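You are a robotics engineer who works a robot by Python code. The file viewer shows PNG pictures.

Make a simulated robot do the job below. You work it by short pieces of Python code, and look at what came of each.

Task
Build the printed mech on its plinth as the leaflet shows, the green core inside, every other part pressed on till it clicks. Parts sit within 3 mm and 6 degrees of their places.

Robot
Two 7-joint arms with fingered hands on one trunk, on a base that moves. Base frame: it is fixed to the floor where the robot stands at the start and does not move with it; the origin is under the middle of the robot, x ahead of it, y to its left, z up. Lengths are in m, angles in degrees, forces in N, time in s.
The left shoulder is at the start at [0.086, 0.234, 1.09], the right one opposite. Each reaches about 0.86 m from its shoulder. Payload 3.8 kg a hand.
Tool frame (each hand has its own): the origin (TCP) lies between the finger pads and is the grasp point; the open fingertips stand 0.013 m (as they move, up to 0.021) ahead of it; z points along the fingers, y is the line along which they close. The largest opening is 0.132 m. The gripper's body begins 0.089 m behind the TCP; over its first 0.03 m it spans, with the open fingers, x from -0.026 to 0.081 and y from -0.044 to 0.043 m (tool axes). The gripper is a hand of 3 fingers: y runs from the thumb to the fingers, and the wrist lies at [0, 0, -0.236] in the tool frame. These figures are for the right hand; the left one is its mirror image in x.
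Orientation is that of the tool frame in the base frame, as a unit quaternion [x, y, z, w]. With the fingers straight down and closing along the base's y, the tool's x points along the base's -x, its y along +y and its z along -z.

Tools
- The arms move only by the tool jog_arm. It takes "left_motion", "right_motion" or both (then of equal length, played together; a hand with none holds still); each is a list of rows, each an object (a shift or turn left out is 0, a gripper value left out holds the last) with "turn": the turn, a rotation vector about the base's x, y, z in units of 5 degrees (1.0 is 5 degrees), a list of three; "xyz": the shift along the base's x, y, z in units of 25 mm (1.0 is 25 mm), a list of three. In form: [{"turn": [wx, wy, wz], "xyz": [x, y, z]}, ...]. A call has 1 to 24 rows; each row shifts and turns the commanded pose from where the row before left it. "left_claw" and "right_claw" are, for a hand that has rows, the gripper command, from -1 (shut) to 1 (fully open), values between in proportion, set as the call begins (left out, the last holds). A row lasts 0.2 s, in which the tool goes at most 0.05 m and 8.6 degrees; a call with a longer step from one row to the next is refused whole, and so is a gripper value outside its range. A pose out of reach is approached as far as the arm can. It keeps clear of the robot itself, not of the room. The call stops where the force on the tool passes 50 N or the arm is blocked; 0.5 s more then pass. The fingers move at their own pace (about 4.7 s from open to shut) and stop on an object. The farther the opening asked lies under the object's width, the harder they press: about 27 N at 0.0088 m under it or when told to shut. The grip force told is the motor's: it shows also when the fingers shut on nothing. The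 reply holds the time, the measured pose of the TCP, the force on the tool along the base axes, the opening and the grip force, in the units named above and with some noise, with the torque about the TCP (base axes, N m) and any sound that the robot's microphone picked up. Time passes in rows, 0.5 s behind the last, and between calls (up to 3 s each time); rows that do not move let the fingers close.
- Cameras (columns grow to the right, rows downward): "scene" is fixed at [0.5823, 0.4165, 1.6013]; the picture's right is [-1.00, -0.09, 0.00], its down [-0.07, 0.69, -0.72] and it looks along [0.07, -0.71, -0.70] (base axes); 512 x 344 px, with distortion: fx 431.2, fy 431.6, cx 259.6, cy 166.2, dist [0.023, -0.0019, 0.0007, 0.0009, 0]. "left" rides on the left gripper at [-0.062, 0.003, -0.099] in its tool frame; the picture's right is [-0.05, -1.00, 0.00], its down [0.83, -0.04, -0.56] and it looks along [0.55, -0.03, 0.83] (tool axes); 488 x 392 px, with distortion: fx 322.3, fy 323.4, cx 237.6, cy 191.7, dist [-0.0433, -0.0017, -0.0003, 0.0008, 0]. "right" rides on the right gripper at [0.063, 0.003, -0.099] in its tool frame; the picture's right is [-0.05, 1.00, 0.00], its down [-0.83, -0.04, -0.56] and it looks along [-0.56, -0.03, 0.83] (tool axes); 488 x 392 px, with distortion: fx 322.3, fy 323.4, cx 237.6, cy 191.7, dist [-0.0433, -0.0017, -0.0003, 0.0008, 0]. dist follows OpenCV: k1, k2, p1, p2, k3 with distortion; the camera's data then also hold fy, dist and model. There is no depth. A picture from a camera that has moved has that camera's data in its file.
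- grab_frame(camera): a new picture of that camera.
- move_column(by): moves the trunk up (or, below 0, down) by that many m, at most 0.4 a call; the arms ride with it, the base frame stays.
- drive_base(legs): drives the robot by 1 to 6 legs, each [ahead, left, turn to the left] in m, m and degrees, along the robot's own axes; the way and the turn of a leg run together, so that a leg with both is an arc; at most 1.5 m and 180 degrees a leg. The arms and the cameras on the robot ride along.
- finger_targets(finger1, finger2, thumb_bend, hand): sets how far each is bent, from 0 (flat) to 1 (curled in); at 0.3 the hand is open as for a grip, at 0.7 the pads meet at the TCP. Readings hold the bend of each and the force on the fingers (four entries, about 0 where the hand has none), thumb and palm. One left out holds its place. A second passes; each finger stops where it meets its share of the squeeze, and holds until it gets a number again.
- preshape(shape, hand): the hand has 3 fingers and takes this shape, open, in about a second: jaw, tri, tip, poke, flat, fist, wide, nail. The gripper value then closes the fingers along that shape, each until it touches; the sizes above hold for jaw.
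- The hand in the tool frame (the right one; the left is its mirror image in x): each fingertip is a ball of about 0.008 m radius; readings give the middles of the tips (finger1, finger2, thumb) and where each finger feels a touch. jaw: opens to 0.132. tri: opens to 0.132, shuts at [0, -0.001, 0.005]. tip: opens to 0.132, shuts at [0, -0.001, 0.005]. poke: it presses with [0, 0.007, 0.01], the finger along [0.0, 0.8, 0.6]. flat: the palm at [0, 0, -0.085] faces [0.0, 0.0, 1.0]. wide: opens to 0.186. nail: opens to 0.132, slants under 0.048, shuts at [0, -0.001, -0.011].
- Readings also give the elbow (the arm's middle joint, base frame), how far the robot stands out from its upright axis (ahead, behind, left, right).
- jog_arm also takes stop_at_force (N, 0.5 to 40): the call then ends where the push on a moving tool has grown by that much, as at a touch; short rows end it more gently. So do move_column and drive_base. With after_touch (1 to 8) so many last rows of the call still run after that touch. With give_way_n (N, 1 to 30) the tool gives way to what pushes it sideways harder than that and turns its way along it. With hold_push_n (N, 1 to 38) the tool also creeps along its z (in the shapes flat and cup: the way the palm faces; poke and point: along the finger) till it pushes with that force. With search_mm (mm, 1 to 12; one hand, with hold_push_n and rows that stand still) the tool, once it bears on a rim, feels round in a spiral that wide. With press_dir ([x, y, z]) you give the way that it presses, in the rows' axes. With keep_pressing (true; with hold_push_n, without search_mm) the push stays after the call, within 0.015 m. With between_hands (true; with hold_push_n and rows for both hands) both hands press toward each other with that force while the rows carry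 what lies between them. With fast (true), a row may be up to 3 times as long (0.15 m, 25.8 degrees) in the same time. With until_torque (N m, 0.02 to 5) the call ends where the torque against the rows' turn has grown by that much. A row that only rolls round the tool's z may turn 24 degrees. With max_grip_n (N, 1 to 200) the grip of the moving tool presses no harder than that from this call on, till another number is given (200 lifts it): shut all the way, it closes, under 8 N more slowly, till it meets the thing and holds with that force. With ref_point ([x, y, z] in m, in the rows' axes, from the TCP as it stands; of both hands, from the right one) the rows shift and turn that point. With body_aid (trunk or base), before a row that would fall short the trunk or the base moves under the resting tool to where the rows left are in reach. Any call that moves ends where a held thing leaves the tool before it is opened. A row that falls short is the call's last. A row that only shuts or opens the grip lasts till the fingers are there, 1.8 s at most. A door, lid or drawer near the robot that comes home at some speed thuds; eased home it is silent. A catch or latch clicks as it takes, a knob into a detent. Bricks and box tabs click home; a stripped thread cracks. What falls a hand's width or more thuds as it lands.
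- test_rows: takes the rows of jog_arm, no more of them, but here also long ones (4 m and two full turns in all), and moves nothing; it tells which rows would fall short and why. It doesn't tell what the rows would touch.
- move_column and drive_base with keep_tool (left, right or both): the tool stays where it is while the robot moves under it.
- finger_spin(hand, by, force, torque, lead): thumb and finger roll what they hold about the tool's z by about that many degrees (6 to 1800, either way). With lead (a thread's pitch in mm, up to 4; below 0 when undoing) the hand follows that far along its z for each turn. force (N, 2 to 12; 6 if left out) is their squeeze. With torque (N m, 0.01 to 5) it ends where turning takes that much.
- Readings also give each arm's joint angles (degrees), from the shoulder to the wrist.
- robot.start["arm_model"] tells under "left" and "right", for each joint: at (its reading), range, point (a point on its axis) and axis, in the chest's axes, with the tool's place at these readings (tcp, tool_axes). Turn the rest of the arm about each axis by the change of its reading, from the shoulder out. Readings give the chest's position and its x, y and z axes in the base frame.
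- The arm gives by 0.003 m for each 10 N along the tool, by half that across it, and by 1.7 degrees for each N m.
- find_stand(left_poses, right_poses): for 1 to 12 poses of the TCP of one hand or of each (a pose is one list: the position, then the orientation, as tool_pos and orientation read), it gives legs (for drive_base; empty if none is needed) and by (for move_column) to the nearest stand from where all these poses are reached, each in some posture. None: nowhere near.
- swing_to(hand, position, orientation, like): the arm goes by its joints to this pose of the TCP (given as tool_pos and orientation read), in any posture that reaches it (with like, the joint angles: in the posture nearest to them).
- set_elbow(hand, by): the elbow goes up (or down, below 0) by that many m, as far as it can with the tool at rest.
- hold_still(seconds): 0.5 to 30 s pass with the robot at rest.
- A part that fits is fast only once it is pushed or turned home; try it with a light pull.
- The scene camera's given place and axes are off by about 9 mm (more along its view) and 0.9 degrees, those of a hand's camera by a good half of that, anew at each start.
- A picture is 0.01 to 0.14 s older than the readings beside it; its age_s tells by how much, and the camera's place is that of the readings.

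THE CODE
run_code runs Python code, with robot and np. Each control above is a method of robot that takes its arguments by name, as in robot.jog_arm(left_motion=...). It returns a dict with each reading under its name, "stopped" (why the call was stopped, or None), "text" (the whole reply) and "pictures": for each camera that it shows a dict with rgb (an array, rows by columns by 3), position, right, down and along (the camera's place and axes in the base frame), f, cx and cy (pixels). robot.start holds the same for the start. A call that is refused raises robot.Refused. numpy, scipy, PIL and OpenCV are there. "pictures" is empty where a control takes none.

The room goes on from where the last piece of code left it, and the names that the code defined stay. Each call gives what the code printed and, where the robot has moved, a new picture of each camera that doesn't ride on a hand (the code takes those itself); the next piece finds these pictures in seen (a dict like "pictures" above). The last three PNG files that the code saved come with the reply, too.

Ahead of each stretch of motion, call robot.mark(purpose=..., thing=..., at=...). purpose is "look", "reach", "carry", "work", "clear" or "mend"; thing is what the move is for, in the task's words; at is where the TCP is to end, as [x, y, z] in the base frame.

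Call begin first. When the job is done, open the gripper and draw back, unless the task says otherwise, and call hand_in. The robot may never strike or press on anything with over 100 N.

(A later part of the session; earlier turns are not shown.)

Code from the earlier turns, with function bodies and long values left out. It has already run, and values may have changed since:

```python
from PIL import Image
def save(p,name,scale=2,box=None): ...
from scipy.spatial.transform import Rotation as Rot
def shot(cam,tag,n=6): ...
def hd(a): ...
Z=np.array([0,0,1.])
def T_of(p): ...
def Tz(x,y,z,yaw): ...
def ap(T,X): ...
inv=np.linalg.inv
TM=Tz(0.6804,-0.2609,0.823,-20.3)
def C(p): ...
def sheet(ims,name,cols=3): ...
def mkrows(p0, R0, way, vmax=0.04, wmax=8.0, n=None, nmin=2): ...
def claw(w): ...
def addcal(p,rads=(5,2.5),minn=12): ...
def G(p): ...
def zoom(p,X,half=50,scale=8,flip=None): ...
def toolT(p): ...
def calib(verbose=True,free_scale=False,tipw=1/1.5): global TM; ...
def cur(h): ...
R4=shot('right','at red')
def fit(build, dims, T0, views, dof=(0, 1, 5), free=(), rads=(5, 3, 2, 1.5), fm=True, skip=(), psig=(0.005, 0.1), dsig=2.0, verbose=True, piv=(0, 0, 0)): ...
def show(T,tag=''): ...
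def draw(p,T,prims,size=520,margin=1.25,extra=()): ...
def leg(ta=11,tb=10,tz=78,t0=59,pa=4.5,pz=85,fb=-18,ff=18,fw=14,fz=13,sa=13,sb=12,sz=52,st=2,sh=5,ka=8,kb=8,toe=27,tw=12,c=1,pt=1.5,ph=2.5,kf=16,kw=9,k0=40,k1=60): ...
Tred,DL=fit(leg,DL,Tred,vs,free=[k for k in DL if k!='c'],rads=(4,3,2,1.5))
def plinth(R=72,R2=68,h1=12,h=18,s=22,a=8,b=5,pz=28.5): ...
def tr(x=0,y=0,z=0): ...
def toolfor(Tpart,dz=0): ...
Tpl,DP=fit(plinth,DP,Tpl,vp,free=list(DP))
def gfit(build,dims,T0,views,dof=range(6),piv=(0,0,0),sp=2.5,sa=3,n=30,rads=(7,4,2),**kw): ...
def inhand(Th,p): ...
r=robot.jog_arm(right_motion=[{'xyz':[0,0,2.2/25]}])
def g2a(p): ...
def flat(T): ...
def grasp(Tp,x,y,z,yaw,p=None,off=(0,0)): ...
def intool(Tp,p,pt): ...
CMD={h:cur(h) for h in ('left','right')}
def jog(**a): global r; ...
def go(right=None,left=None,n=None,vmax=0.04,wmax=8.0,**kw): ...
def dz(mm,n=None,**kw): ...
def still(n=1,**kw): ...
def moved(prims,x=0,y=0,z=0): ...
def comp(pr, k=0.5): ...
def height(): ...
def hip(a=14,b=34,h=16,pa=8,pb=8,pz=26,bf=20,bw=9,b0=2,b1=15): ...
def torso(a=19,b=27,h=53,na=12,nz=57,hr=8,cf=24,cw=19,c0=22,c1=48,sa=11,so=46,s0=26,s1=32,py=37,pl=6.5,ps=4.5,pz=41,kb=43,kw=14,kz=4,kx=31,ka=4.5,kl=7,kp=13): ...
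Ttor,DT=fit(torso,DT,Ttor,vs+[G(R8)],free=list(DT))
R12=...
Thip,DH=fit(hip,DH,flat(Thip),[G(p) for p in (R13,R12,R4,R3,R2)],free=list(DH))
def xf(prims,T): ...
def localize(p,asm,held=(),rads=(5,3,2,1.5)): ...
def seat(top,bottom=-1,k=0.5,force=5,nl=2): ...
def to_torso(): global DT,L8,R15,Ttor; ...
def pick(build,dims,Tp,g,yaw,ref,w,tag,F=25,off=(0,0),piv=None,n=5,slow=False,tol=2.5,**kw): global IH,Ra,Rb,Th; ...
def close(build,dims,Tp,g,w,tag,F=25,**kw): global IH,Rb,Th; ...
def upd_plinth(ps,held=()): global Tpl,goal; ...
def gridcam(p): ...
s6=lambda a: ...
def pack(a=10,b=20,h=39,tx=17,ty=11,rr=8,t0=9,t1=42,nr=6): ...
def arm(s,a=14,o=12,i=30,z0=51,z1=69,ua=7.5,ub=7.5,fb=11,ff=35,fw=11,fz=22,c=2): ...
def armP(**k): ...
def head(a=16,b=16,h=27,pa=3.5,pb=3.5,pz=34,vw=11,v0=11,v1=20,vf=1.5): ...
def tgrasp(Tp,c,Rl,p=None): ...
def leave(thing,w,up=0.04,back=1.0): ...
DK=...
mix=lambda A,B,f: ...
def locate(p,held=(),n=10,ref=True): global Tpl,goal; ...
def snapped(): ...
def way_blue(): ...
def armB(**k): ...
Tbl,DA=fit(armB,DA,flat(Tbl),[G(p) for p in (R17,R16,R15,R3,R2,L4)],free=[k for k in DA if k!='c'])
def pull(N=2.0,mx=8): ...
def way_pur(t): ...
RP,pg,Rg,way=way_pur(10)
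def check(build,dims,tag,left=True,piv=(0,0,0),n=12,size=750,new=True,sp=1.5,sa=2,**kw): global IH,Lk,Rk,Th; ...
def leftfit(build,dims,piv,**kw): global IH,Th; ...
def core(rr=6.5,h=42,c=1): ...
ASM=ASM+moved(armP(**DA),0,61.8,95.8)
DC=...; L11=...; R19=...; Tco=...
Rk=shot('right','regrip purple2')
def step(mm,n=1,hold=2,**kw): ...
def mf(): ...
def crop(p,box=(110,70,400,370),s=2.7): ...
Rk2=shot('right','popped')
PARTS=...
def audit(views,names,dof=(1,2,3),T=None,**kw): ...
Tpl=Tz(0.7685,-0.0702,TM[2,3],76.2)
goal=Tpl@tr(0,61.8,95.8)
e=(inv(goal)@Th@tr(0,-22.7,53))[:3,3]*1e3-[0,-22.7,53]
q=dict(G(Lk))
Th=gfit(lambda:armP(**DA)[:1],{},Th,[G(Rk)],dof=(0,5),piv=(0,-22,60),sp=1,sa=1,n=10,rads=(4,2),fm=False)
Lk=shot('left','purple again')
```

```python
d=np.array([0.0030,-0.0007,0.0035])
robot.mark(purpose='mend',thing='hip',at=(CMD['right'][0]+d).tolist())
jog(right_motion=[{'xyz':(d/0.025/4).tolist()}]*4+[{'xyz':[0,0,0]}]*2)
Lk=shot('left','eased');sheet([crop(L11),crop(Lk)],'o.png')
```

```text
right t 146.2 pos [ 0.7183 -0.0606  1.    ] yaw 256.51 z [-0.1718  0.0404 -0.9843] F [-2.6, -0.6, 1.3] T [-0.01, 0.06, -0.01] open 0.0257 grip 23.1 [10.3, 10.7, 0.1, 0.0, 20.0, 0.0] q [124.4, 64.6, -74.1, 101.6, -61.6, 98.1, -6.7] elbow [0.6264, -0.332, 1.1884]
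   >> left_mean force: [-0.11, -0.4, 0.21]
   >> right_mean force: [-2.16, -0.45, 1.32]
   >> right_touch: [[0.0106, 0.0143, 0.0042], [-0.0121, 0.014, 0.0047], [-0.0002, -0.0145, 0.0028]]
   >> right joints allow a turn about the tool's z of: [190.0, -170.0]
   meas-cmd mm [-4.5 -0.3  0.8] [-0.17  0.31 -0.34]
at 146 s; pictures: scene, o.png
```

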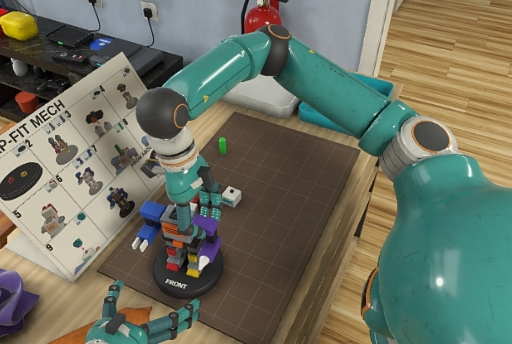

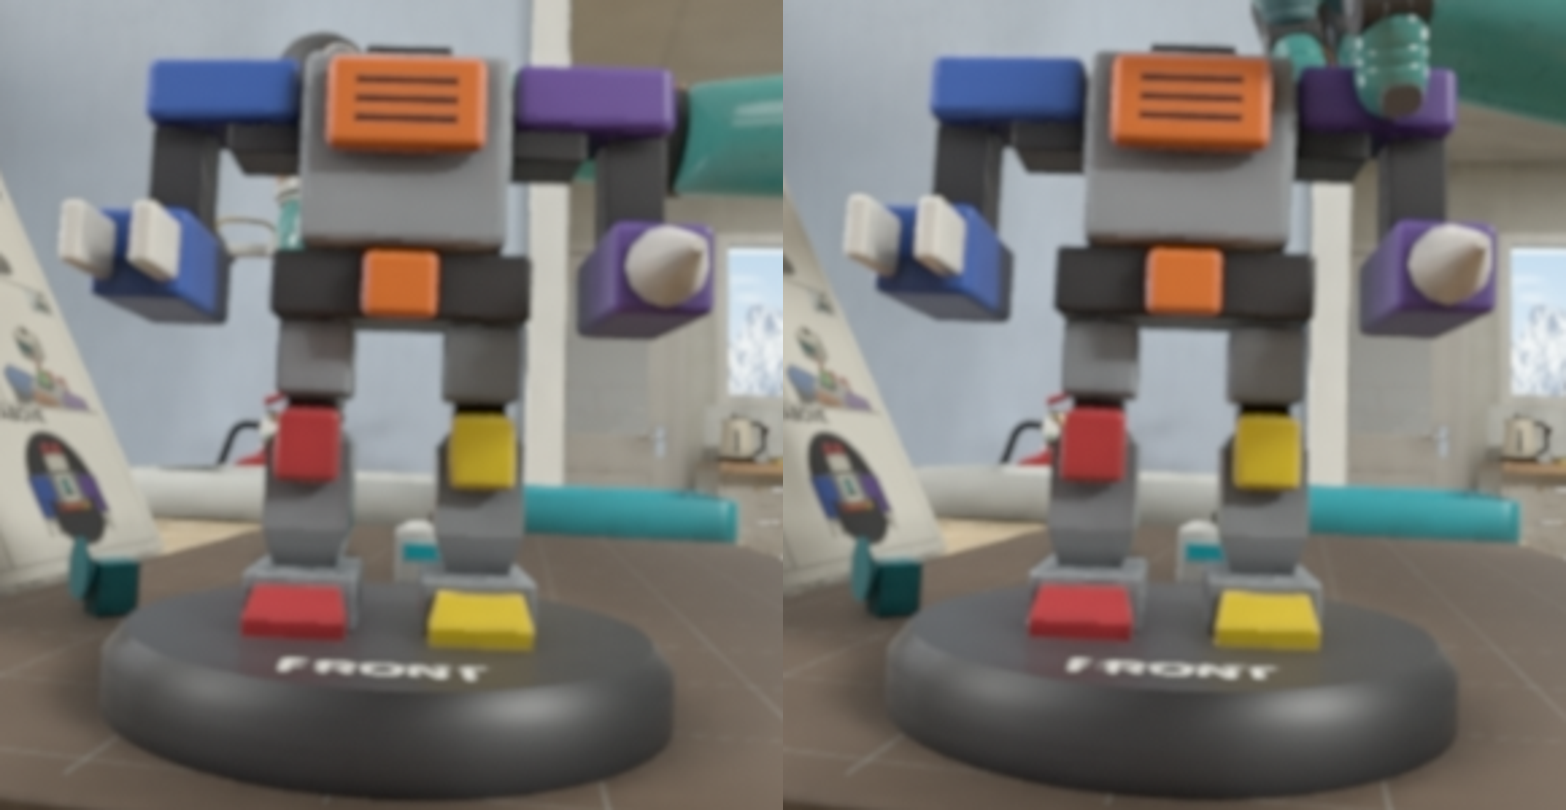

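```python
robot.mark(purpose='mend',thing='hip',at=ap(Tpl,[0,0,0.1713+0.013]).tolist())
jog(right_motion=[{'xyz':[-1/25,0,0.5/25]}]+[{'xyz':[0,0,0]}]*2,right_claw=claw(0.04))
P_pur=cur('right');C_pur=CMD['right'];CMD['right']=cur('right')
p0,Rc=CMD['right'];pg,Rg=grasp(Tpl,0,0,171.3+13+12,180)
if r['right_opening']>0.035:
    go(right=[(p0+[-0.002,0,0.036],Rc),(pg+0.004*Z,Rg)],n=7)
    go(right=(pg,Rg),n=5,right_claw=claw(0.004))
    Ra=shot('right','over neck');locate(Ra,n=6)
    print('tips in mech',(ap(inv(g2a(Ra)@Tpl)@toolT(Ra),r['right_fingertips'])*1e3).round(1))
    Lk=shot('left','over neck');sheet([crop(Lk,(110,20,400,320)),crop(Ra,(100,70,390,370))],'o.png')
```

```text
right t 147.3 pos [ 0.7167 -0.059   1.0013] yaw 256.61 z [-0.1716  0.0422 -0.9843] F [-0.4, 0.4, 0.0] T [-0.01, 0.01, -0.02] open 0.0405 grip 0.0 [0.1, 0.1, 0.0, 0.1, 0.1, 0.0] q [124.4, 64.7, -74.0, 102.0, -61.5, 98.0, -6.5] elbow [0.6255, -0.3362, 1.1921]
   >> left_mean force: [-0.02, -0.25, 0.19]
   >> right_mean force: [0.12, -0.18, 0.37]
   >> right joints allow a turn about the tool's z of: [190.0, -170.0]
   meas-cmd mm [-3.2  0.6  1.7] [-0.15  0.18 -0.28]
right t 149.1 pos [ 0.7705 -0.0706  1.0381] yaw 256.79 z [-0.004   0.0005 -1.    ] F [-0.9, 0.1, -0.4] T [-0.02, 0.0, 0.02] open 0.0409 grip 0.1 [0.1, 0.0, 0.0, 0.0, 0.0, 0.0] q [128.2, 63.5, -72.9, 95.1, -69.4, 101.6, -11.5] elbow [0.6229, -0.3248, 1.2058]
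   >> right joints allow a turn about the tool's z of: [190.0, -160.0]
   meas-cmd mm [2.6 0.4 0.5] [0.09 0.14 0.05]
right t 152.0 pos [ 0.7684 -0.0725  1.0336] yaw 256.79 z [-0.002   0.0002 -1.    ] F [-0.3, 0.4, -0.1] T [0.0, 0.01, -0.02] open 0.0036 grip 0.1 [0.0, 0.0, 0.0, 0.0, 0.0, 0.1] q [127.6, 63.7, -72.9, 96.1, -69.6, 101.0, -11.1] elbow [0.6248, -0.3264, 1.2011]
   >> right joints allow a turn about the tool's z of: [190.0, -160.0]
   meas-cmd mm [-0.8  0.5 -0.9] [0.15 0.13 0.  ]
scores [174, 174, 173, 173, 124, 77]
n [330] med 0.36 sd [np.float64(0.04), np.float64(0.05), np.float64(0.09)] {}
 pos [ 0.7674 -0.0702  0.8395] yaw,pitch,roll [77.3  0.   0. ]
plinth change pos [0.0006 0.0002 0.0016] yaw,pitch,roll [0.2 0.  0. ]
tips in mech [[ -9.4 -12.  188.6]
 [-10.2  12.  188.6]
 [ 11.8  -0.5 190.6]]
at 152 s; pictures: scene, o.png
```

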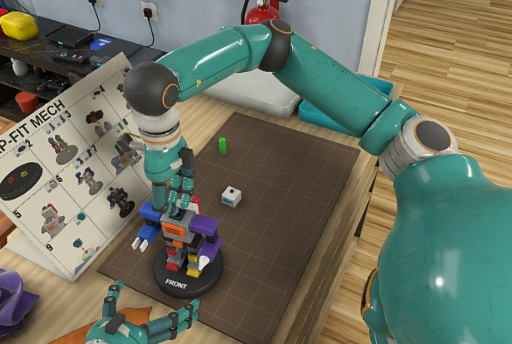

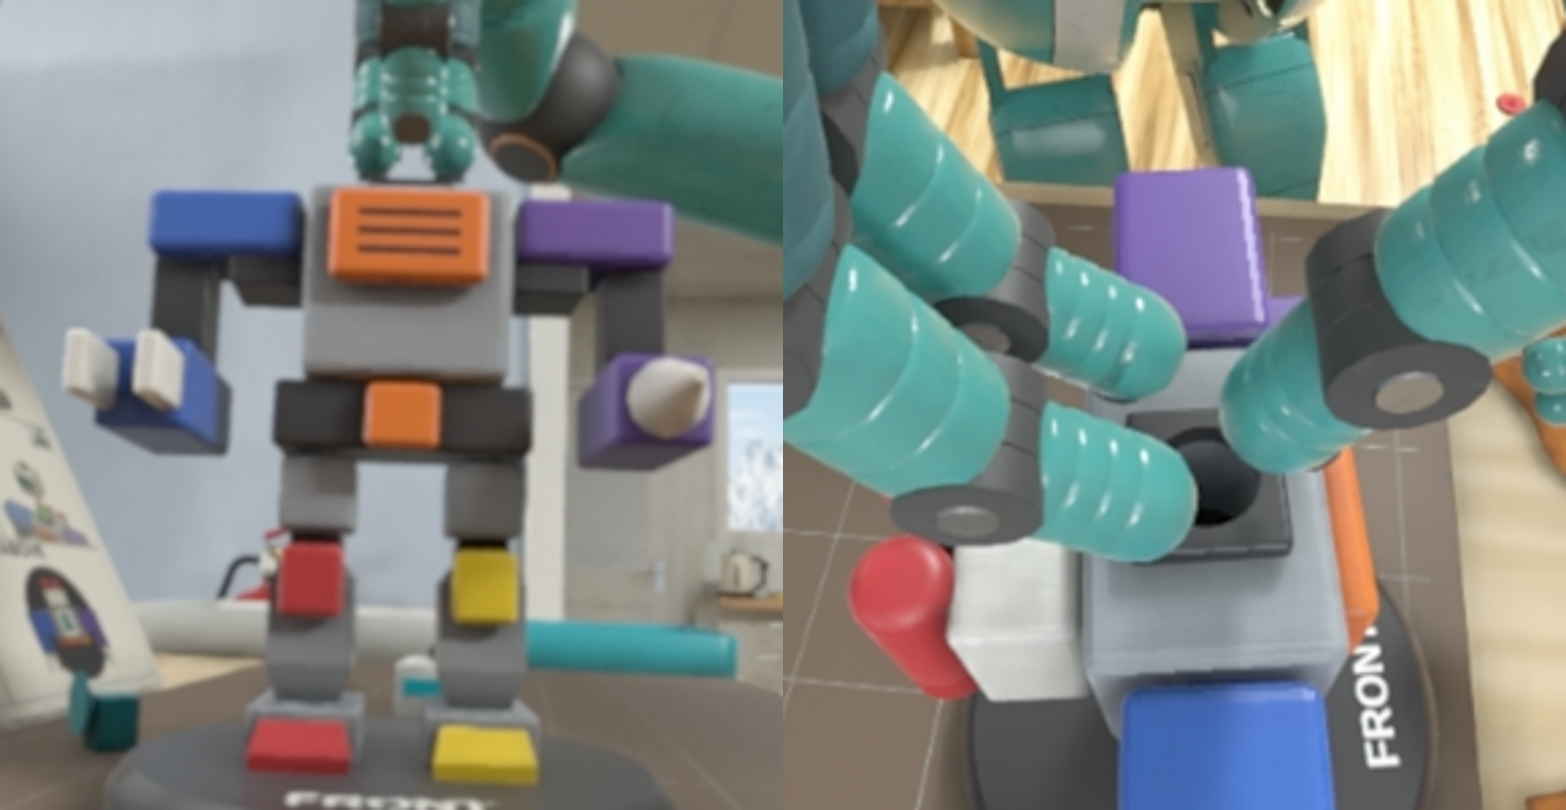

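```python
p0,Rc=CMD['right']
go(right=[(p0+0.0025*hd(77)-0.004*Z,Rc),(p0+0.0025*hd(77)-0.0125*Z,Rc)],n=7,stop_at_force=4)
if not snapped(): step(-4,4,stop_at_force=12)
Lk=shot('left','neck pressed');sheet([crop(L11),crop(Lk)],'o.png')
```

```text
right t 154.0 pos [ 0.7692 -0.0702  1.0242] yaw 256.79 z [-0.002   0.0002 -1.    ] F [1.2, 0.0, 0.3] T [-0.02, 0.01, 0.01] open 0.0044 grip 0.0 [0.1, 0.5, 0.0, 0.0, 0.0, 0.0] q [126.6, 63.5, -73.1, 96.8, -70.4, 100.0, -10.7] elbow [0.626, -0.3277, 1.2014]
   >> right_touch: [-, [-0.0116, 0.008, 0.0136], -]
   >> right joints allow a turn about the tool's z of: [190.0, -160.0]
   >> heard: snap
   >> stopped in row 7 (right hand): the force on the tool changed by as much as was asked; the commanded pose now lies on the row's line, as far along as the tool got
   meas-cmd mm [0.4 0.4 0.7] [ 0.08  0.04 -0.01]
at 154 s; pictures: scene, o.png
```

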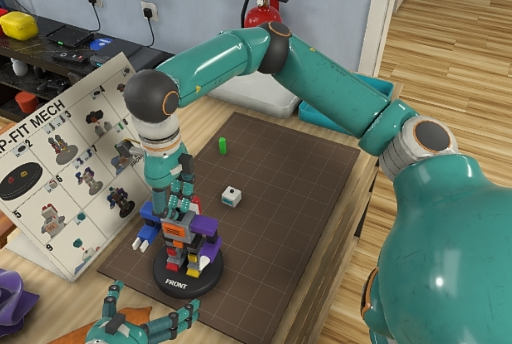

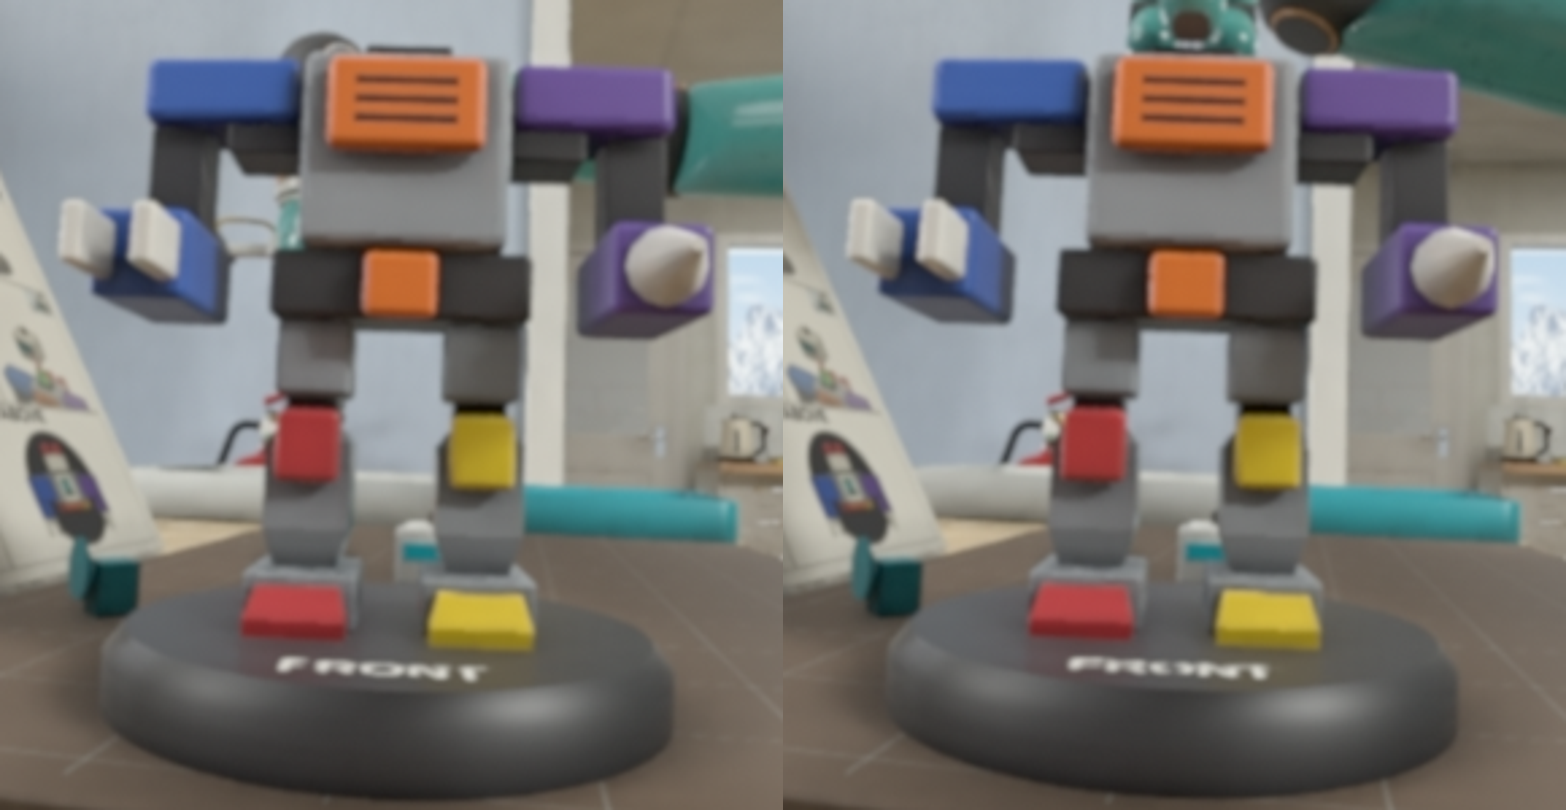

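```python
Tpl=flat(Tpl);goal=Tpl@tr(0,61.8,95.8)
pg,Rg=tgrasp(goal,(0,-10,61),RP,Ra);p0,Rc=CMD['right'];print(pg)
robot.mark(purpose='mend',thing='purple arm',at=pg.tolist())
go(right=[(p0+0.016*Z,Rc),(pg+[-0.002,0,0.036],Rg)],n=7,right_claw=claw(0.042))
if r['right_opening']>0.038:
    go(right=(pg,Rg),n=6,stop_at_force=3)
    Ra=shot('right','regrip purple3');locate(Ra,n=4)
    tp=ap(inv(g2a(Ra)@goal)@toolT(Ra),r['right_fingertips'])*1e3;print('tips in part',tp.round(1))
    save(Ra['rgb'][::-1,::-1],'r.png',2)
```

```text
[ 0.7173 -0.0592  1.0006]
right t 155.8 pos [ 0.7163 -0.0612  1.0369] yaw 256.96 z [-0.1658  0.041  -0.9853] F [-0.5, -0.1, 0.5] T [0.0, 0.01, -0.02] open 0.0417 grip 0.1 [0.1, 0.0, 0.1, 0.1, 0.0, 0.0] q [126.3, 64.2, -70.4, 99.1, -59.6, 103.1, -6.4] elbow [0.6241, -0.328, 1.1956]
   >> right joints allow a turn about the tool's z of: [190.0, -170.0]
   meas-cmd mm [0.7 1.2 0.4] [-0.1   0.04 -0.01]
right t 157.7 pos [ 0.7191 -0.0613  1.0025] yaw 256.97 z [-0.168   0.0392 -0.985 ] F [-1.0, 0.4, 0.5] T [0.0, 0.03, -0.03] open 0.0417 grip 0.2 [0.0, 0.1, 0.1, 0.0, 0.0, 0.1] q [122.6, 64.4, -71.2, 101.7, -62.6, 99.7, -6.5] elbow [0.6235, -0.3346, 1.1832]
   >> right joints allow a turn about the tool's z of: [190.0, -170.0]
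   meas-cmd mm [-0.3 -1.2  1.4] [-0.19  0.13  0.06]
scores [196, 196, 196, 196]
n [370] med 0.36 sd [np.float64(0.02), np.float64(0.04), np.float64(0.05)] {}
 pos [ 0.767  -0.0703  0.8395] yaw,pitch,roll [76.9  0.   0. ]
plinth change pos [-0.0001  0.0009 -0.0005] yaw,pitch,roll [-0.15  0.    0.  ]
tips in part [[-29.2 -22.6  60.2]
 [-29.    1.4  63.8]
 [ 29.9  -9.7  63.4]]
at 158 s; pictures: scene, r.png
```

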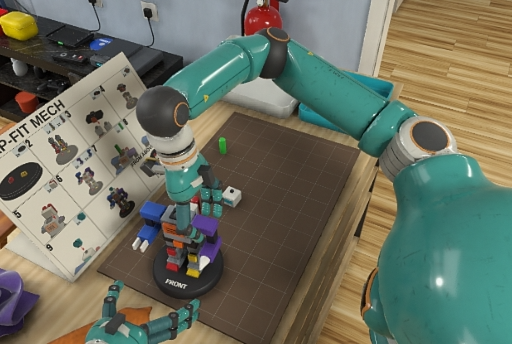

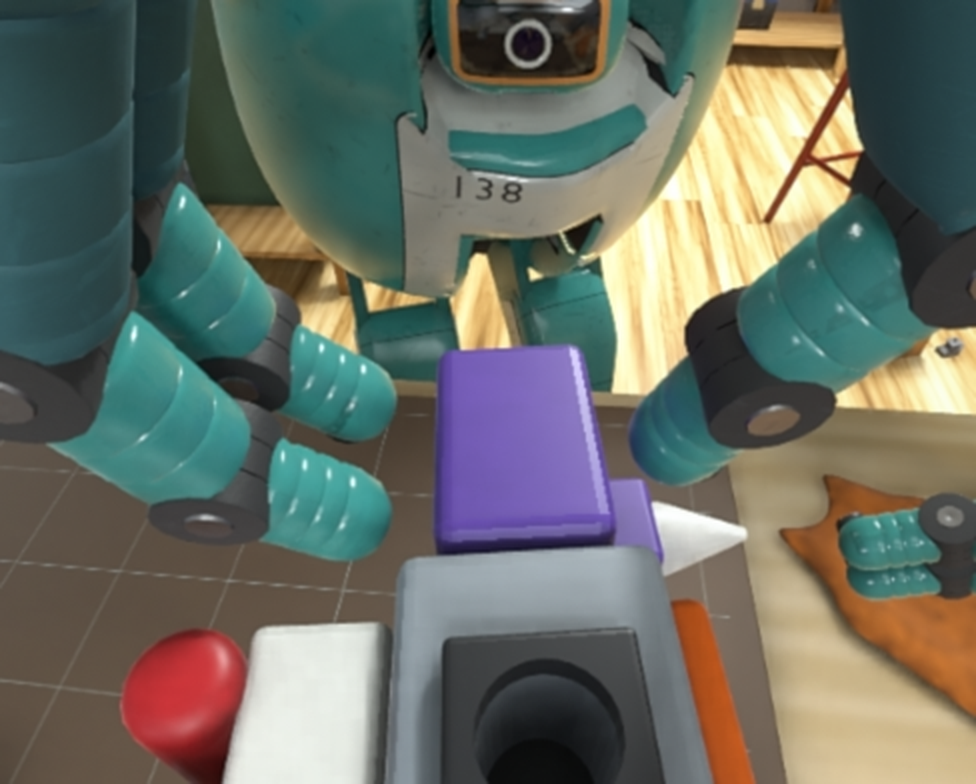

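```python
still(1,right_claw=claw(0.022),max_grip_n=12)
Rk=shot('right','regrip purple4',2);IH=inhand(goal,Rk)
robot.mark(purpose='work',thing='purple arm',at=(CMD['right'][0]+0.002*Z).tolist())
def pull(N=2.2,k=1.8):
    tot=0
    for i in range(4):
        F=(r.get('right_mean force') or r['right_wrist_force'])[2]
        if F<-0.75*N or 'pop' in r['text']: break
        mm=(F+N)/k;mm=mm if i==0 else min(max(mm,0.6),1.0);step(mm,max(1,int(mm/1.5+.5)))
    return 'pop' not in r['text'] and r['right_mean force'][2]<-0.75*N
ok=pull(2.4);print('holds',ok)
```

```text
right t 159.0 pos [ 0.7192 -0.0611  1.0024] yaw 256.97 z [-0.168   0.0392 -0.985 ] F [-0.3, 0.6, 0.3] T [0.0, 0.02, -0.03] open 0.0248 grip 9.8 [5.2, 3.8, 0.1, 0.1, 9.4, 0.1] q [122.6, 64.4, -71.2, 101.7, -62.6, 99.6, -6.5] elbow [0.6235, -0.3346, 1.1832]
   >> left_mean force: [0.07, -0.04, 0.12]
   >> right_mean force: [-0.02, 0.1, -0.22]
   >> right_touch: [[0.0121, 0.0132, 0.0048], [-0.013, 0.0139, 0.004], [-0.0002, -0.0148, 0.0036]]
   >> right joints allow a turn about the tool's z of: [190.0, -170.0]
   meas-cmd mm [-0.2 -1.1  1.3] [-0.18  0.13  0.01]
[[0.0124, 0.0182, 0.0048], [-0.012, 0.0201, 0.0046], [-0.0004, -0.0212, 0.004]]
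right t 160.1 pos [ 0.7191 -0.0611  1.0026] yaw 256.97 z [-0.168   0.0392 -0.985 ] F [-0.7, 0.5, 0.3] T [-0.01, 0.0, -0.06] open 0.0245 grip 7.5 [3.9, 2.1, 0.0, 0.1, 6.1, 0.1] q [122.6, 64.4, -71.2, 101.7, -62.6, 99.6, -6.4] elbow [0.6235, -0.3346, 1.1832]
   >> left_mean force: [0.44, 0.07, -0.14]
   >> right_mean force: [0.17, -0.17, -0.11]
   >> right_touch: [[0.0119, 0.0135, 0.0052], [-0.0125, 0.0129, 0.0048], [0.0001, -0.015, 0.0045]]
   >> right joints allow a turn about the tool's z of: [190.0, -170.0]
   meas-cmd mm [-0.2 -1.1  0.3] [-0.17  0.12  0.02]
   height 0.2
right t 160.9 pos [ 0.7193 -0.0612  1.0029] yaw 256.97 z [-0.168   0.0392 -0.985 ] F [0.5, 0.6, -1.4] T [-0.04, -0.01, -0.03] open 0.0246 grip 8.2 [4.0, 2.6, 0.0, 0.1, 6.5, 0.1] q [122.6, 64.4, -71.2, 101.7, -62.5, 99.7, -6.4] elbow [0.6235, -0.3346, 1.1832]
   >> left_mean force: [-0.49, -0.2, -0.33]
   >> right_mean force: [0.55, -0.11, -1.04]
   >> right_touch: [[0.0115, 0.0132, 0.0045], [-0.0119, 0.0129, 0.005], [-0.0001, -0.0156, 0.0035]]
   >> right joints allow a turn about the tool's z of: [190.0, -170.0]
   meas-cmd mm [-0.1 -1.1 -0.4] [-0.2   0.15  0.01]
   height 0.5
right t 161.6 pos [ 0.7182 -0.0613  1.0024] yaw 256.97 z [-0.168   0.0392 -0.985 ] F [0.8, -0.3, -5.0] T [-0.03, 0.0, -0.01] open 0.0247 grip 8.0 [3.5, 2.5, 0.0, 0.1, 6.2, 0.1] q [122.7, 64.3, -71.2, 101.6, -62.5, 99.8, -6.5] elbow [0.6268, -0.3337, 1.184]
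   >> left_mean force: [-0.43, 0.44, -0.06]
   >> right_mean force: [0.35, 0.12, -4.1]
   >> right_touch: [[0.0123, 0.013, 0.0049], [-0.0116, 0.0127, 0.0047], [-0.0007, -0.0155, 0.0036]]
   >> right joints allow a turn about the tool's z of: [190.0, -170.0]
   meas-cmd mm [ 0.6 -0.6  1.3] [0.02 0.09 0.01]
   height 2.9
holds True
at 162 s; pictures: scene
```

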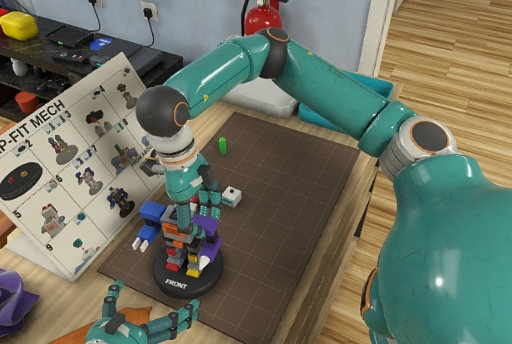

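```python
leave('purple arm',0.04,back=1.0)
quiet='heard' not in r['text']
p0,Rc=CMD['right'];Tco=Tz(*Tco[:2,3],TM[2,3],76);pg,Rg=grasp(Tco,0,0,44,180,R19,off=(0,2.7))
if quiet and r['right_opening']>0.035:
    robot.mark(purpose='reach',thing='green core',at=pg.tolist())
    way=[(p0+[-0.004,0,0.045],Rc),(p0+[0,-0.06,0.05],mix(Rc,Rg,0.4)),(pg+[0,0.04,0.085],Rg),(pg+0.025*Z,Rg)]
    go(right=way,vmax=0.035)
    go(right=(pg,Rg),n=5,right_claw=claw(0.022))
    Ra=shot('right','at core');L12=shot('left','arms done2');addcal(Ra);calib(False)
    Tco,_=fit(core,DC,flat(Tco),[G(Ra)],dof=(0,1),fm=False)
    print(intool(Tco,Ra,(0,0,44)))
    save(Ra['rgb'][::-1,::-1],'r.png',2);sheet([crop(L11),crop(L12)],'o.png')
```

```text
right t 163.6 pos [ 0.7183 -0.0615  1.0031] yaw 256.97 z [-0.1677  0.0412 -0.985 ] F [-0.6, 0.8, -0.2] T [-0.02, -0.02, -0.02] open 0.0387 grip 0.0 [0.0, 0.0, 0.1, 0.0, 0.1, 0.0] q [122.7, 64.3, -71.1, 101.5, -62.5, 99.8, -6.5] elbow [0.6268, -0.3337, 1.184]
   >> left_mean force: [0.39, 0.06, -0.29]
   >> right_mean force: [0.36, 0.51, 0.33]
   >> right joints allow a turn about the tool's z of: [190.0, -170.0]
   meas-cmd mm [ 0.7 -0.6  2.7] [0.06 0.07 0.02]
right t 166.8 pos [ 0.7518 -0.4165  0.9093] yaw 256.22 z [-0.0055  0.0047 -1.    ] F [-0.7, 0.7, 0.3] T [-0.02, 0.01, 0.03] open 0.0388 grip 0.1 [0.0, 0.0, 0.0, 0.0, 0.0, 0.0] q [96.5, 103.5, -72.3, 94.3, -75.9, 85.6, -59.5] elbow [0.4611, -0.4785, 1.1627]
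   >> right joints allow a turn about the tool's z of: [230.0, -110.0]
   meas-cmd mm [0.8 2.5 1.4] [0.05 0.07 0.32]
right t 168.3 pos [ 0.7534 -0.42    0.8827] yaw 256.22 z [-0.0035  0.0044 -1.    ] F [0.2, 0.6, 0.4] T [-0.03, -0.02, -0.02] open 0.0214 grip 0.1 [0.0, 0.0, 0.0, 0.1, 0.0, 0.0] q [93.8, 102.7, -73.4, 94.4, -76.7, 81.8, -59.5] elbow [0.4616, -0.4759, 1.1559]
   >> right joints allow a turn about the tool's z of: [230.0, -110.0]
   meas-cmd mm [-0.1 -0.5  0.7] [-0.08  0.07  0.43]
at core 76 0.075 [1.  0.4 0.2] [ 0.01 -0.02 -0.07]
mat [  0.6714  -0.2564   0.8395 -20.6323   0.    ] [0.0001 0.0001 0.0004 0.0309 0.    ] cost 89.7
scene [  5.4 -13.7   8.5] [-0.38  0.09 -0.04] [1.  1.1 0.7]
right [1.2 3.4 5.7] [-0.02  0.42  0.18] [0.1 0.3 0.4]
left [-0.2  3.  -3.5] [-0.01  0.01  0.28] [0.4 0.5 0.3]
n [93] med 0.34 sd [np.float64(0.06), np.float64(0.08)] {}
 pos [ 0.7507 -0.4205  0.8395] yaw,pitch,roll [76.  0.  0.]
[-0.92  2.74  0.19]
at 168 s; pictures: scene, r.png, o.png
```

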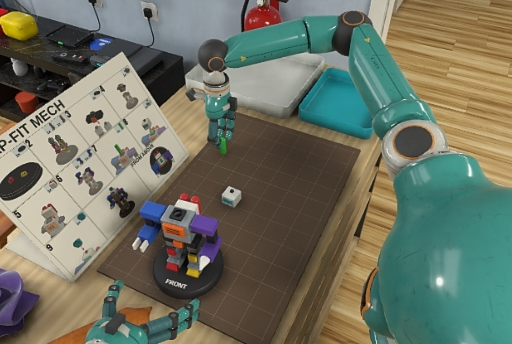

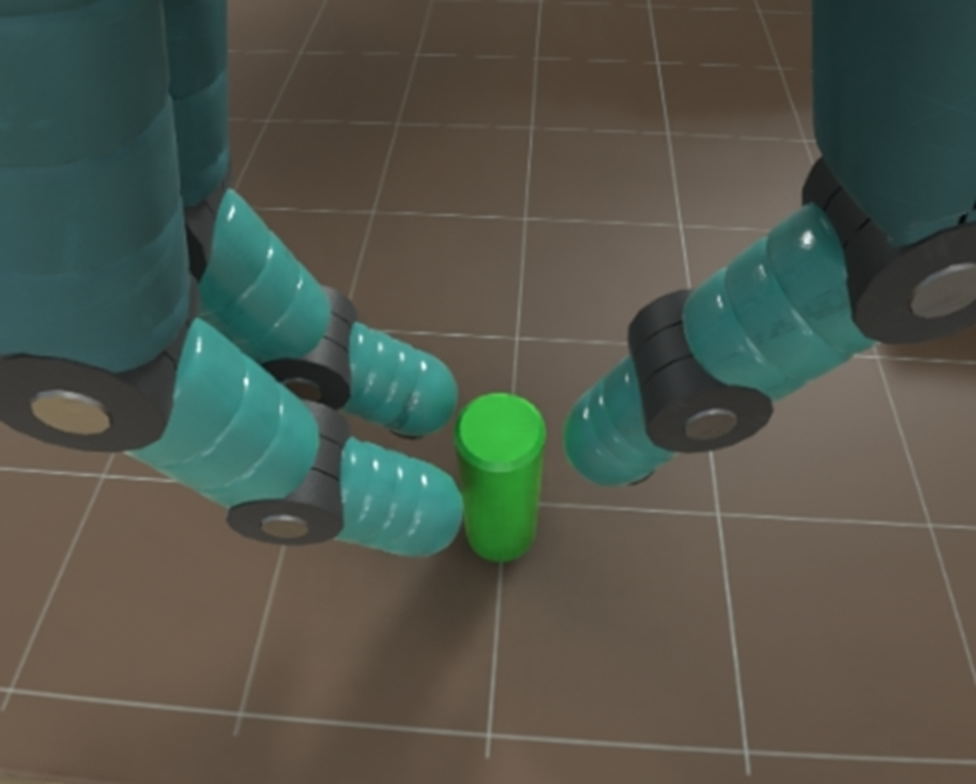

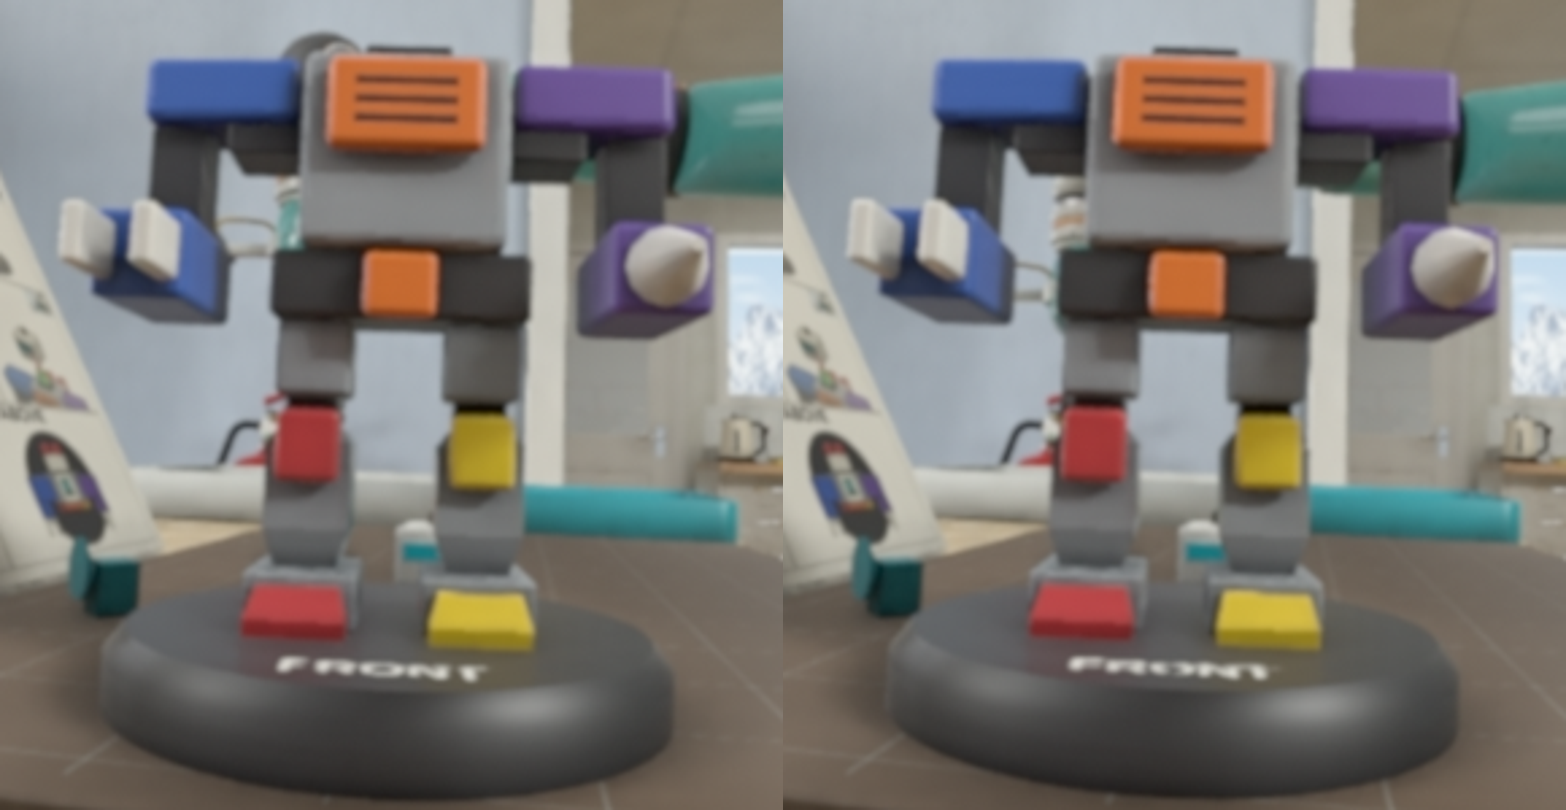

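```python
jog(right_motion=[{'xyz':(-0.0006*CMD['right'][1][:,0]/0.025).tolist()}]+[{'xyz':[0,0,0]}]*7,right_claw=claw(0.002),max_grip_n=6);print(r['right_fingertips'])
Rb=shot('right','grip core');Rb['Tbest']=inv(g2a(Ra))@T_of(C(Rb))
def lum(p):
    q=dict(p);y=p['rgb']@np.array([0.299,0.587,0.114]);q['rgb']=np.stack([y]*3,-1);return q
T,d=fit(core,DC,Tco,[lum(G(p)) for p in (Ra,R19,R12,R4)],dof=(0,1),free=['rr','h'],fm=False)
Th=gfit(core,DC,Tco,[G(Rb)],dof=(0,1,3,4),piv=(0,0,40),sp=1,sa=2,n=20,fm=False);IH=inhand(Th,Rb);show(inv(Tco)@Th)
sheet([draw(G(Ra),Tco,core(**DC),700,1.6),draw(G(Rb),Th,core(**DC),700,1.6)],'g.png')
```

```text
right t 170.8 pos [ 0.7524 -0.4194  0.883 ] yaw 256.22 z [-0.0035  0.0044 -1.    ] F [0.0, 0.1, 0.1] T [-0.01, 0.01, -0.02] open 0.0059 grip 5.9 [2.7, 3.4, 0.0, 0.0, 5.3, 0.1] q [93.8, 102.9, -73.4, 94.7, -76.6, 81.7, -59.5] elbow [0.4608, -0.4813, 1.1581]
   >> left_mean force: [-0.07, -0.04, -0.08]
   >> right_mean force: [-0.04, 0.28, 0.06]
   >> right_touch: [[0.0061, 0.007, 0.0049], [-0.007, 0.0085, 0.0054], [-0.0012, -0.0051, 0.0049]]
   >> right joints allow a turn about the tool's z of: [230.0, -110.0]
   meas-cmd mm [ 1.3 -0.5 -0.4] [0.01 0.01 0.32]
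[[0.0125, 0.0099, 0.0046], [-0.0111, 0.0116, 0.0048], [0.0006, -0.0119, 0.0037]]
n [93, 87, 73, 91] med 0.23 sd [np.float64(0.04), np.float64(0.04)] {'rr': 8.0, 'h': 45.0}
 pos [ 0.7508 -0.4205  0.8395] yaw,pitch,roll [76.  0.  0.]
scores [51, 51, 51, 51, 51, 51, 51, 51, 51, 51, 51, 51]
n [78] med 0.29 sd [np.float64(0.07), np.float64(0.08), np.float64(0.21), np.float64(0.24)] {}
 pos [ 0.7517 -0.4205  0.8395] yaw,pitch,roll [75.98 -1.17  1.06]
 pos [ 0.0003 -0.001  -0.    ] yaw,pitch,roll [-0.02 -1.17  1.06]
at 171 s; pictures: scene, g.png
```

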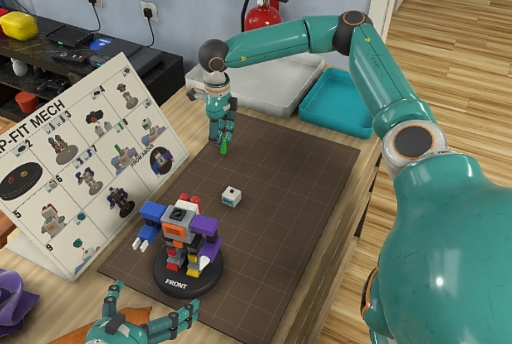

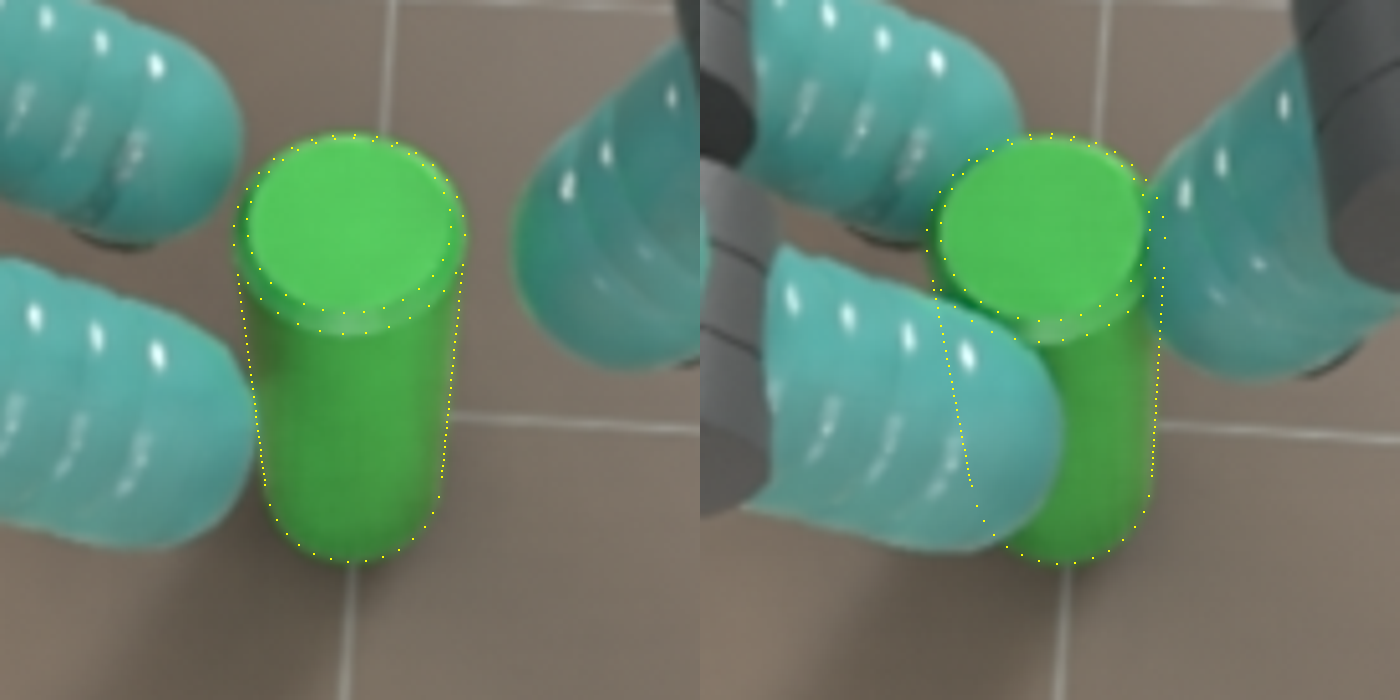

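```python
Tpl=flat(Tpl);goal=Tpl@tr(0,0,171.3)
p0,Rc=CMD['right'];pe,Re=toolfor(goal,6)
robot.mark(purpose='carry',thing='green core',at=toolfor(goal,-28)[0].tolist())
way=[(p0+0.05*Z,Rc),(p0+[0,0.12,0.17],mix(Rc,Re,0.5)),toolfor(goal@tr(-70),20),toolfor(goal,17),(pe,Re)]
if go(right=way,test=True,vmax=0.03):
    go(right=way,vmax=0.03)
    def checkcore(tag,new=True):
        global Rk,Lk,Th,IH
        if new: Rk=shot('right',tag,4);Lk=shot('left',tag,4)
        T0=toolT(Rk)@IH;held=xf(core(**DC),inv(Tpl)@T0);locate(Rk,held,n=6);localize(Lk,ASM,held)
        Th=gfit(core,DC,T0,[G(Rk),G(Lk)],dof=(0,1,2,3,4),piv=(0,0,30),sp=1,sa=2,n=20,fm=False,rads=(5,3,2));IH=inhand(Th,Rk);show(inv(goal)@Th,'REL GOAL')
        al=ASM[19:21]+xf(core(**DC),inv(Tpl)@Th)
        sheet([draw(G(Rk),Tpl,al,750,1.4),draw(G(Lk),Tpl,al,750,1.4)],'z.png')
    checkcore('core over neck')
```

```text
17 every row is in reach
right fingertips at the last pose, as now bent (base frame): [[0.777, -0.082, 1.056], [0.753, -0.078, 1.055], [0.77, -0.058, 1.056]]
right t 174.6 pos [ 0.7662 -0.0672  1.0592] yaw 257.14 z [ 0.0077 -0.021  -0.9998] F [-0.2, 0.6, 0.7] T [-0.01, 0.03, 0.02] open 0.0059 grip 6.6 [2.8, 3.5, 0.0, 0.0, 5.3, 0.0] q [133.5, 62.5, -76.7, 93.5, -67.2, 102.3, -11.9] elbow [0.6179, -0.313, 1.2252]
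   >> right_touch: [[0.006, 0.0071, 0.005], [-0.0063, 0.0081, 0.0041], [-0.0013, -0.0048, 0.0046]]
   >> right joints allow a turn about the tool's z of: [190.0, -160.0]
   meas-cmd mm [-0.2  1.3 -0.3] [-0.01  0.17 -0.12]
scores [193, 192, 192, 192, 192, 192]
n [377] med 0.33 sd [np.float64(0.04), np.float64(0.05), np.float64(0.09)] {}
 pos [ 0.7671 -0.0702  0.8395] yaw,pitch,roll [77.06  0.    0.  ]
plinth change pos [ 0.0001 -0.0003 -0.    ] yaw,pitch,roll [0.1 0.  0. ]
 loc left 833 0 0.39 [-0.8  0.7 -0.8] [0.05 0.01 0.08]
scores [102, 102, 101, 101, 101, 101, 101, 101, 101, 100, 100, 100]
n [78, 83] med 0.39 sd [np.float64(0.06), np.float64(0.1), np.float64(0.14), np.float64(0.2), np.float64(0.2)] {}
 pos [ 0.7654 -0.0691  1.0164] yaw,pitch,roll [76.83  0.18  0.03]
REL GOAL pos [0.0007 0.0019 0.0056] yaw,pitch,roll [-0.22  0.18  0.03]
at 175 s; pictures: scene, z.png
```

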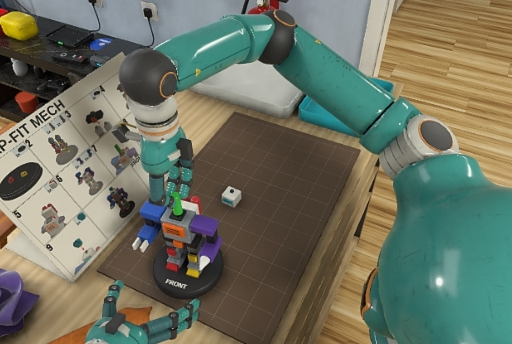

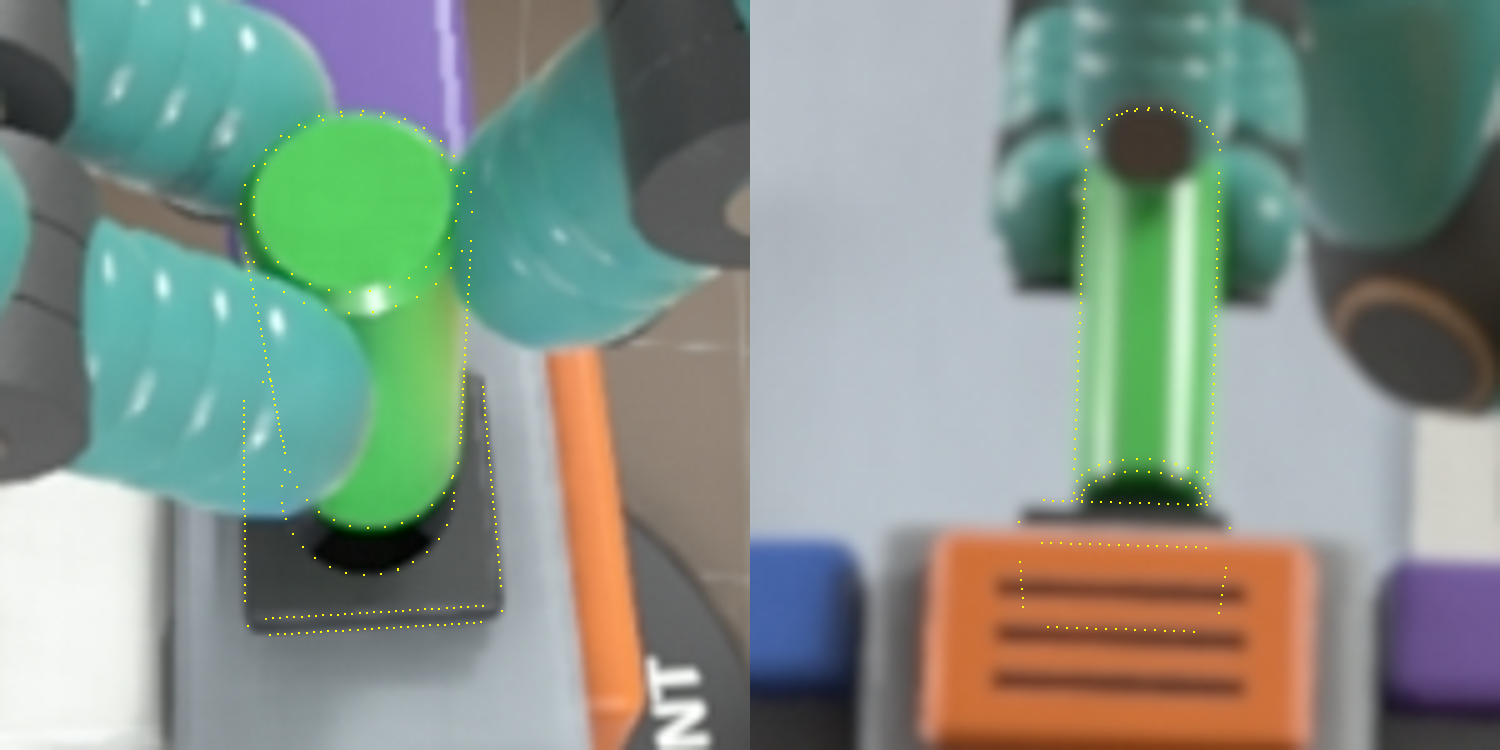

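```python
go(right=comp(toolfor(goal,3),0.8),n=3)
checkcore('core at rim')
e=(inv(goal)@Th)[:3,3]*1e3
if abs(e[:2]).max()<1.0:
    a=comp(toolfor(goal,1.5),0.9);b=comp(toolfor(goal,-27),0.9)
    jog(right_motion=mkrows(*CMD['right'],[a],n=1)+mkrows(*a,[b],n=12),stop_at_force=2.5);print(height())
    Rk=shot('right','core in',3);Lk=shot('left','core in',3)
    sheet([crop(Lk,(110,0,400,300)),crop(Rk,(100,70,390,370))],'o.png')
```

```text
right t 175.3 pos [ 0.7682 -0.0687  1.0578] yaw 257.59 z [ 0.01   -0.0192 -0.9998] F [-0.3, 0.1, -1.2] T [-0.04, 0.03, -0.01] open 0.0059 grip 6.4 [2.8, 3.4, 0.1, 0.0, 5.3, 0.1] q [133.1, 62.7, -76.6, 93.5, -67.5, 102.1, -12.7] elbow [0.6229, -0.3162, 1.2247]
   >> right_touch: [[0.007, 0.0066, 0.0047], [-0.0061, 0.0083, 0.0052], [-0.0013, -0.0054, 0.004]]
   >> right joints allow a turn about the tool's z of: [190.0, -160.0]
   meas-cmd mm [-0.6  1.8  0.8] [-0.1   0.14  0.32]
scores [180, 179, 179, 179, 179, 179]
n [358] med 0.34 sd [np.float64(0.05), np.float64(0.08), np.float64(0.11)] {}
 pos [ 0.7674 -0.0706  0.8395] yaw,pitch,roll [77.01  0.    0.  ]
plinth change pos [-0.0003 -0.0003 -0.0002] yaw,pitch,roll [-0.08  0.    0.  ]
 loc left 826 0 0.37 [-0.5  0.4 -0.6] [0.13 0.02 0.11]
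scores [102, 102, 102, 102, 102, 102, 102, 102, 102, 102, 102, 102]
n [81, 86] med 0.38 sd [np.float64(0.06), np.float64(0.1), np.float64(0.15), np.float64(0.22), np.float64(0.23)] {}
 pos [ 0.7673 -0.0704  1.0142] yaw,pitch,roll [77.45 -0.28 -0.05]
REL GOAL pos [0.0002 0.0001 0.0036] yaw,pitch,roll [ 0.48 -0.28 -0.05]
right t 178.2 pos [ 0.7689 -0.0694  1.028 ] yaw 257.13 z [ 0.0088 -0.0292 -0.9995] F [0.4, 1.4, -0.1] T [0.01, 0.01, 0.0] open 0.0049 grip 6.5 [2.8, 3.3, 0.0, 0.1, 5.7, 0.0] q [130.2, 63.2, -77.3, 96.9, -69.7, 99.2, -10.9] elbow [0.6226, -0.3193, 1.213]
   >> right_touch: [[0.0058, 0.0063, 0.0054], [-0.0072, 0.0082, 0.0053], [-0.0009, -0.0057, 0.0052]]
   >> right joints allow a turn about the tool's z of: [190.0, -160.0]
   meas-cmd mm [-0.5 -0.3  0.2] [-0.24 -0.07  0.2 ]
-26.798869811995786
at 178 s; pictures: scene, z.png, o.png
```

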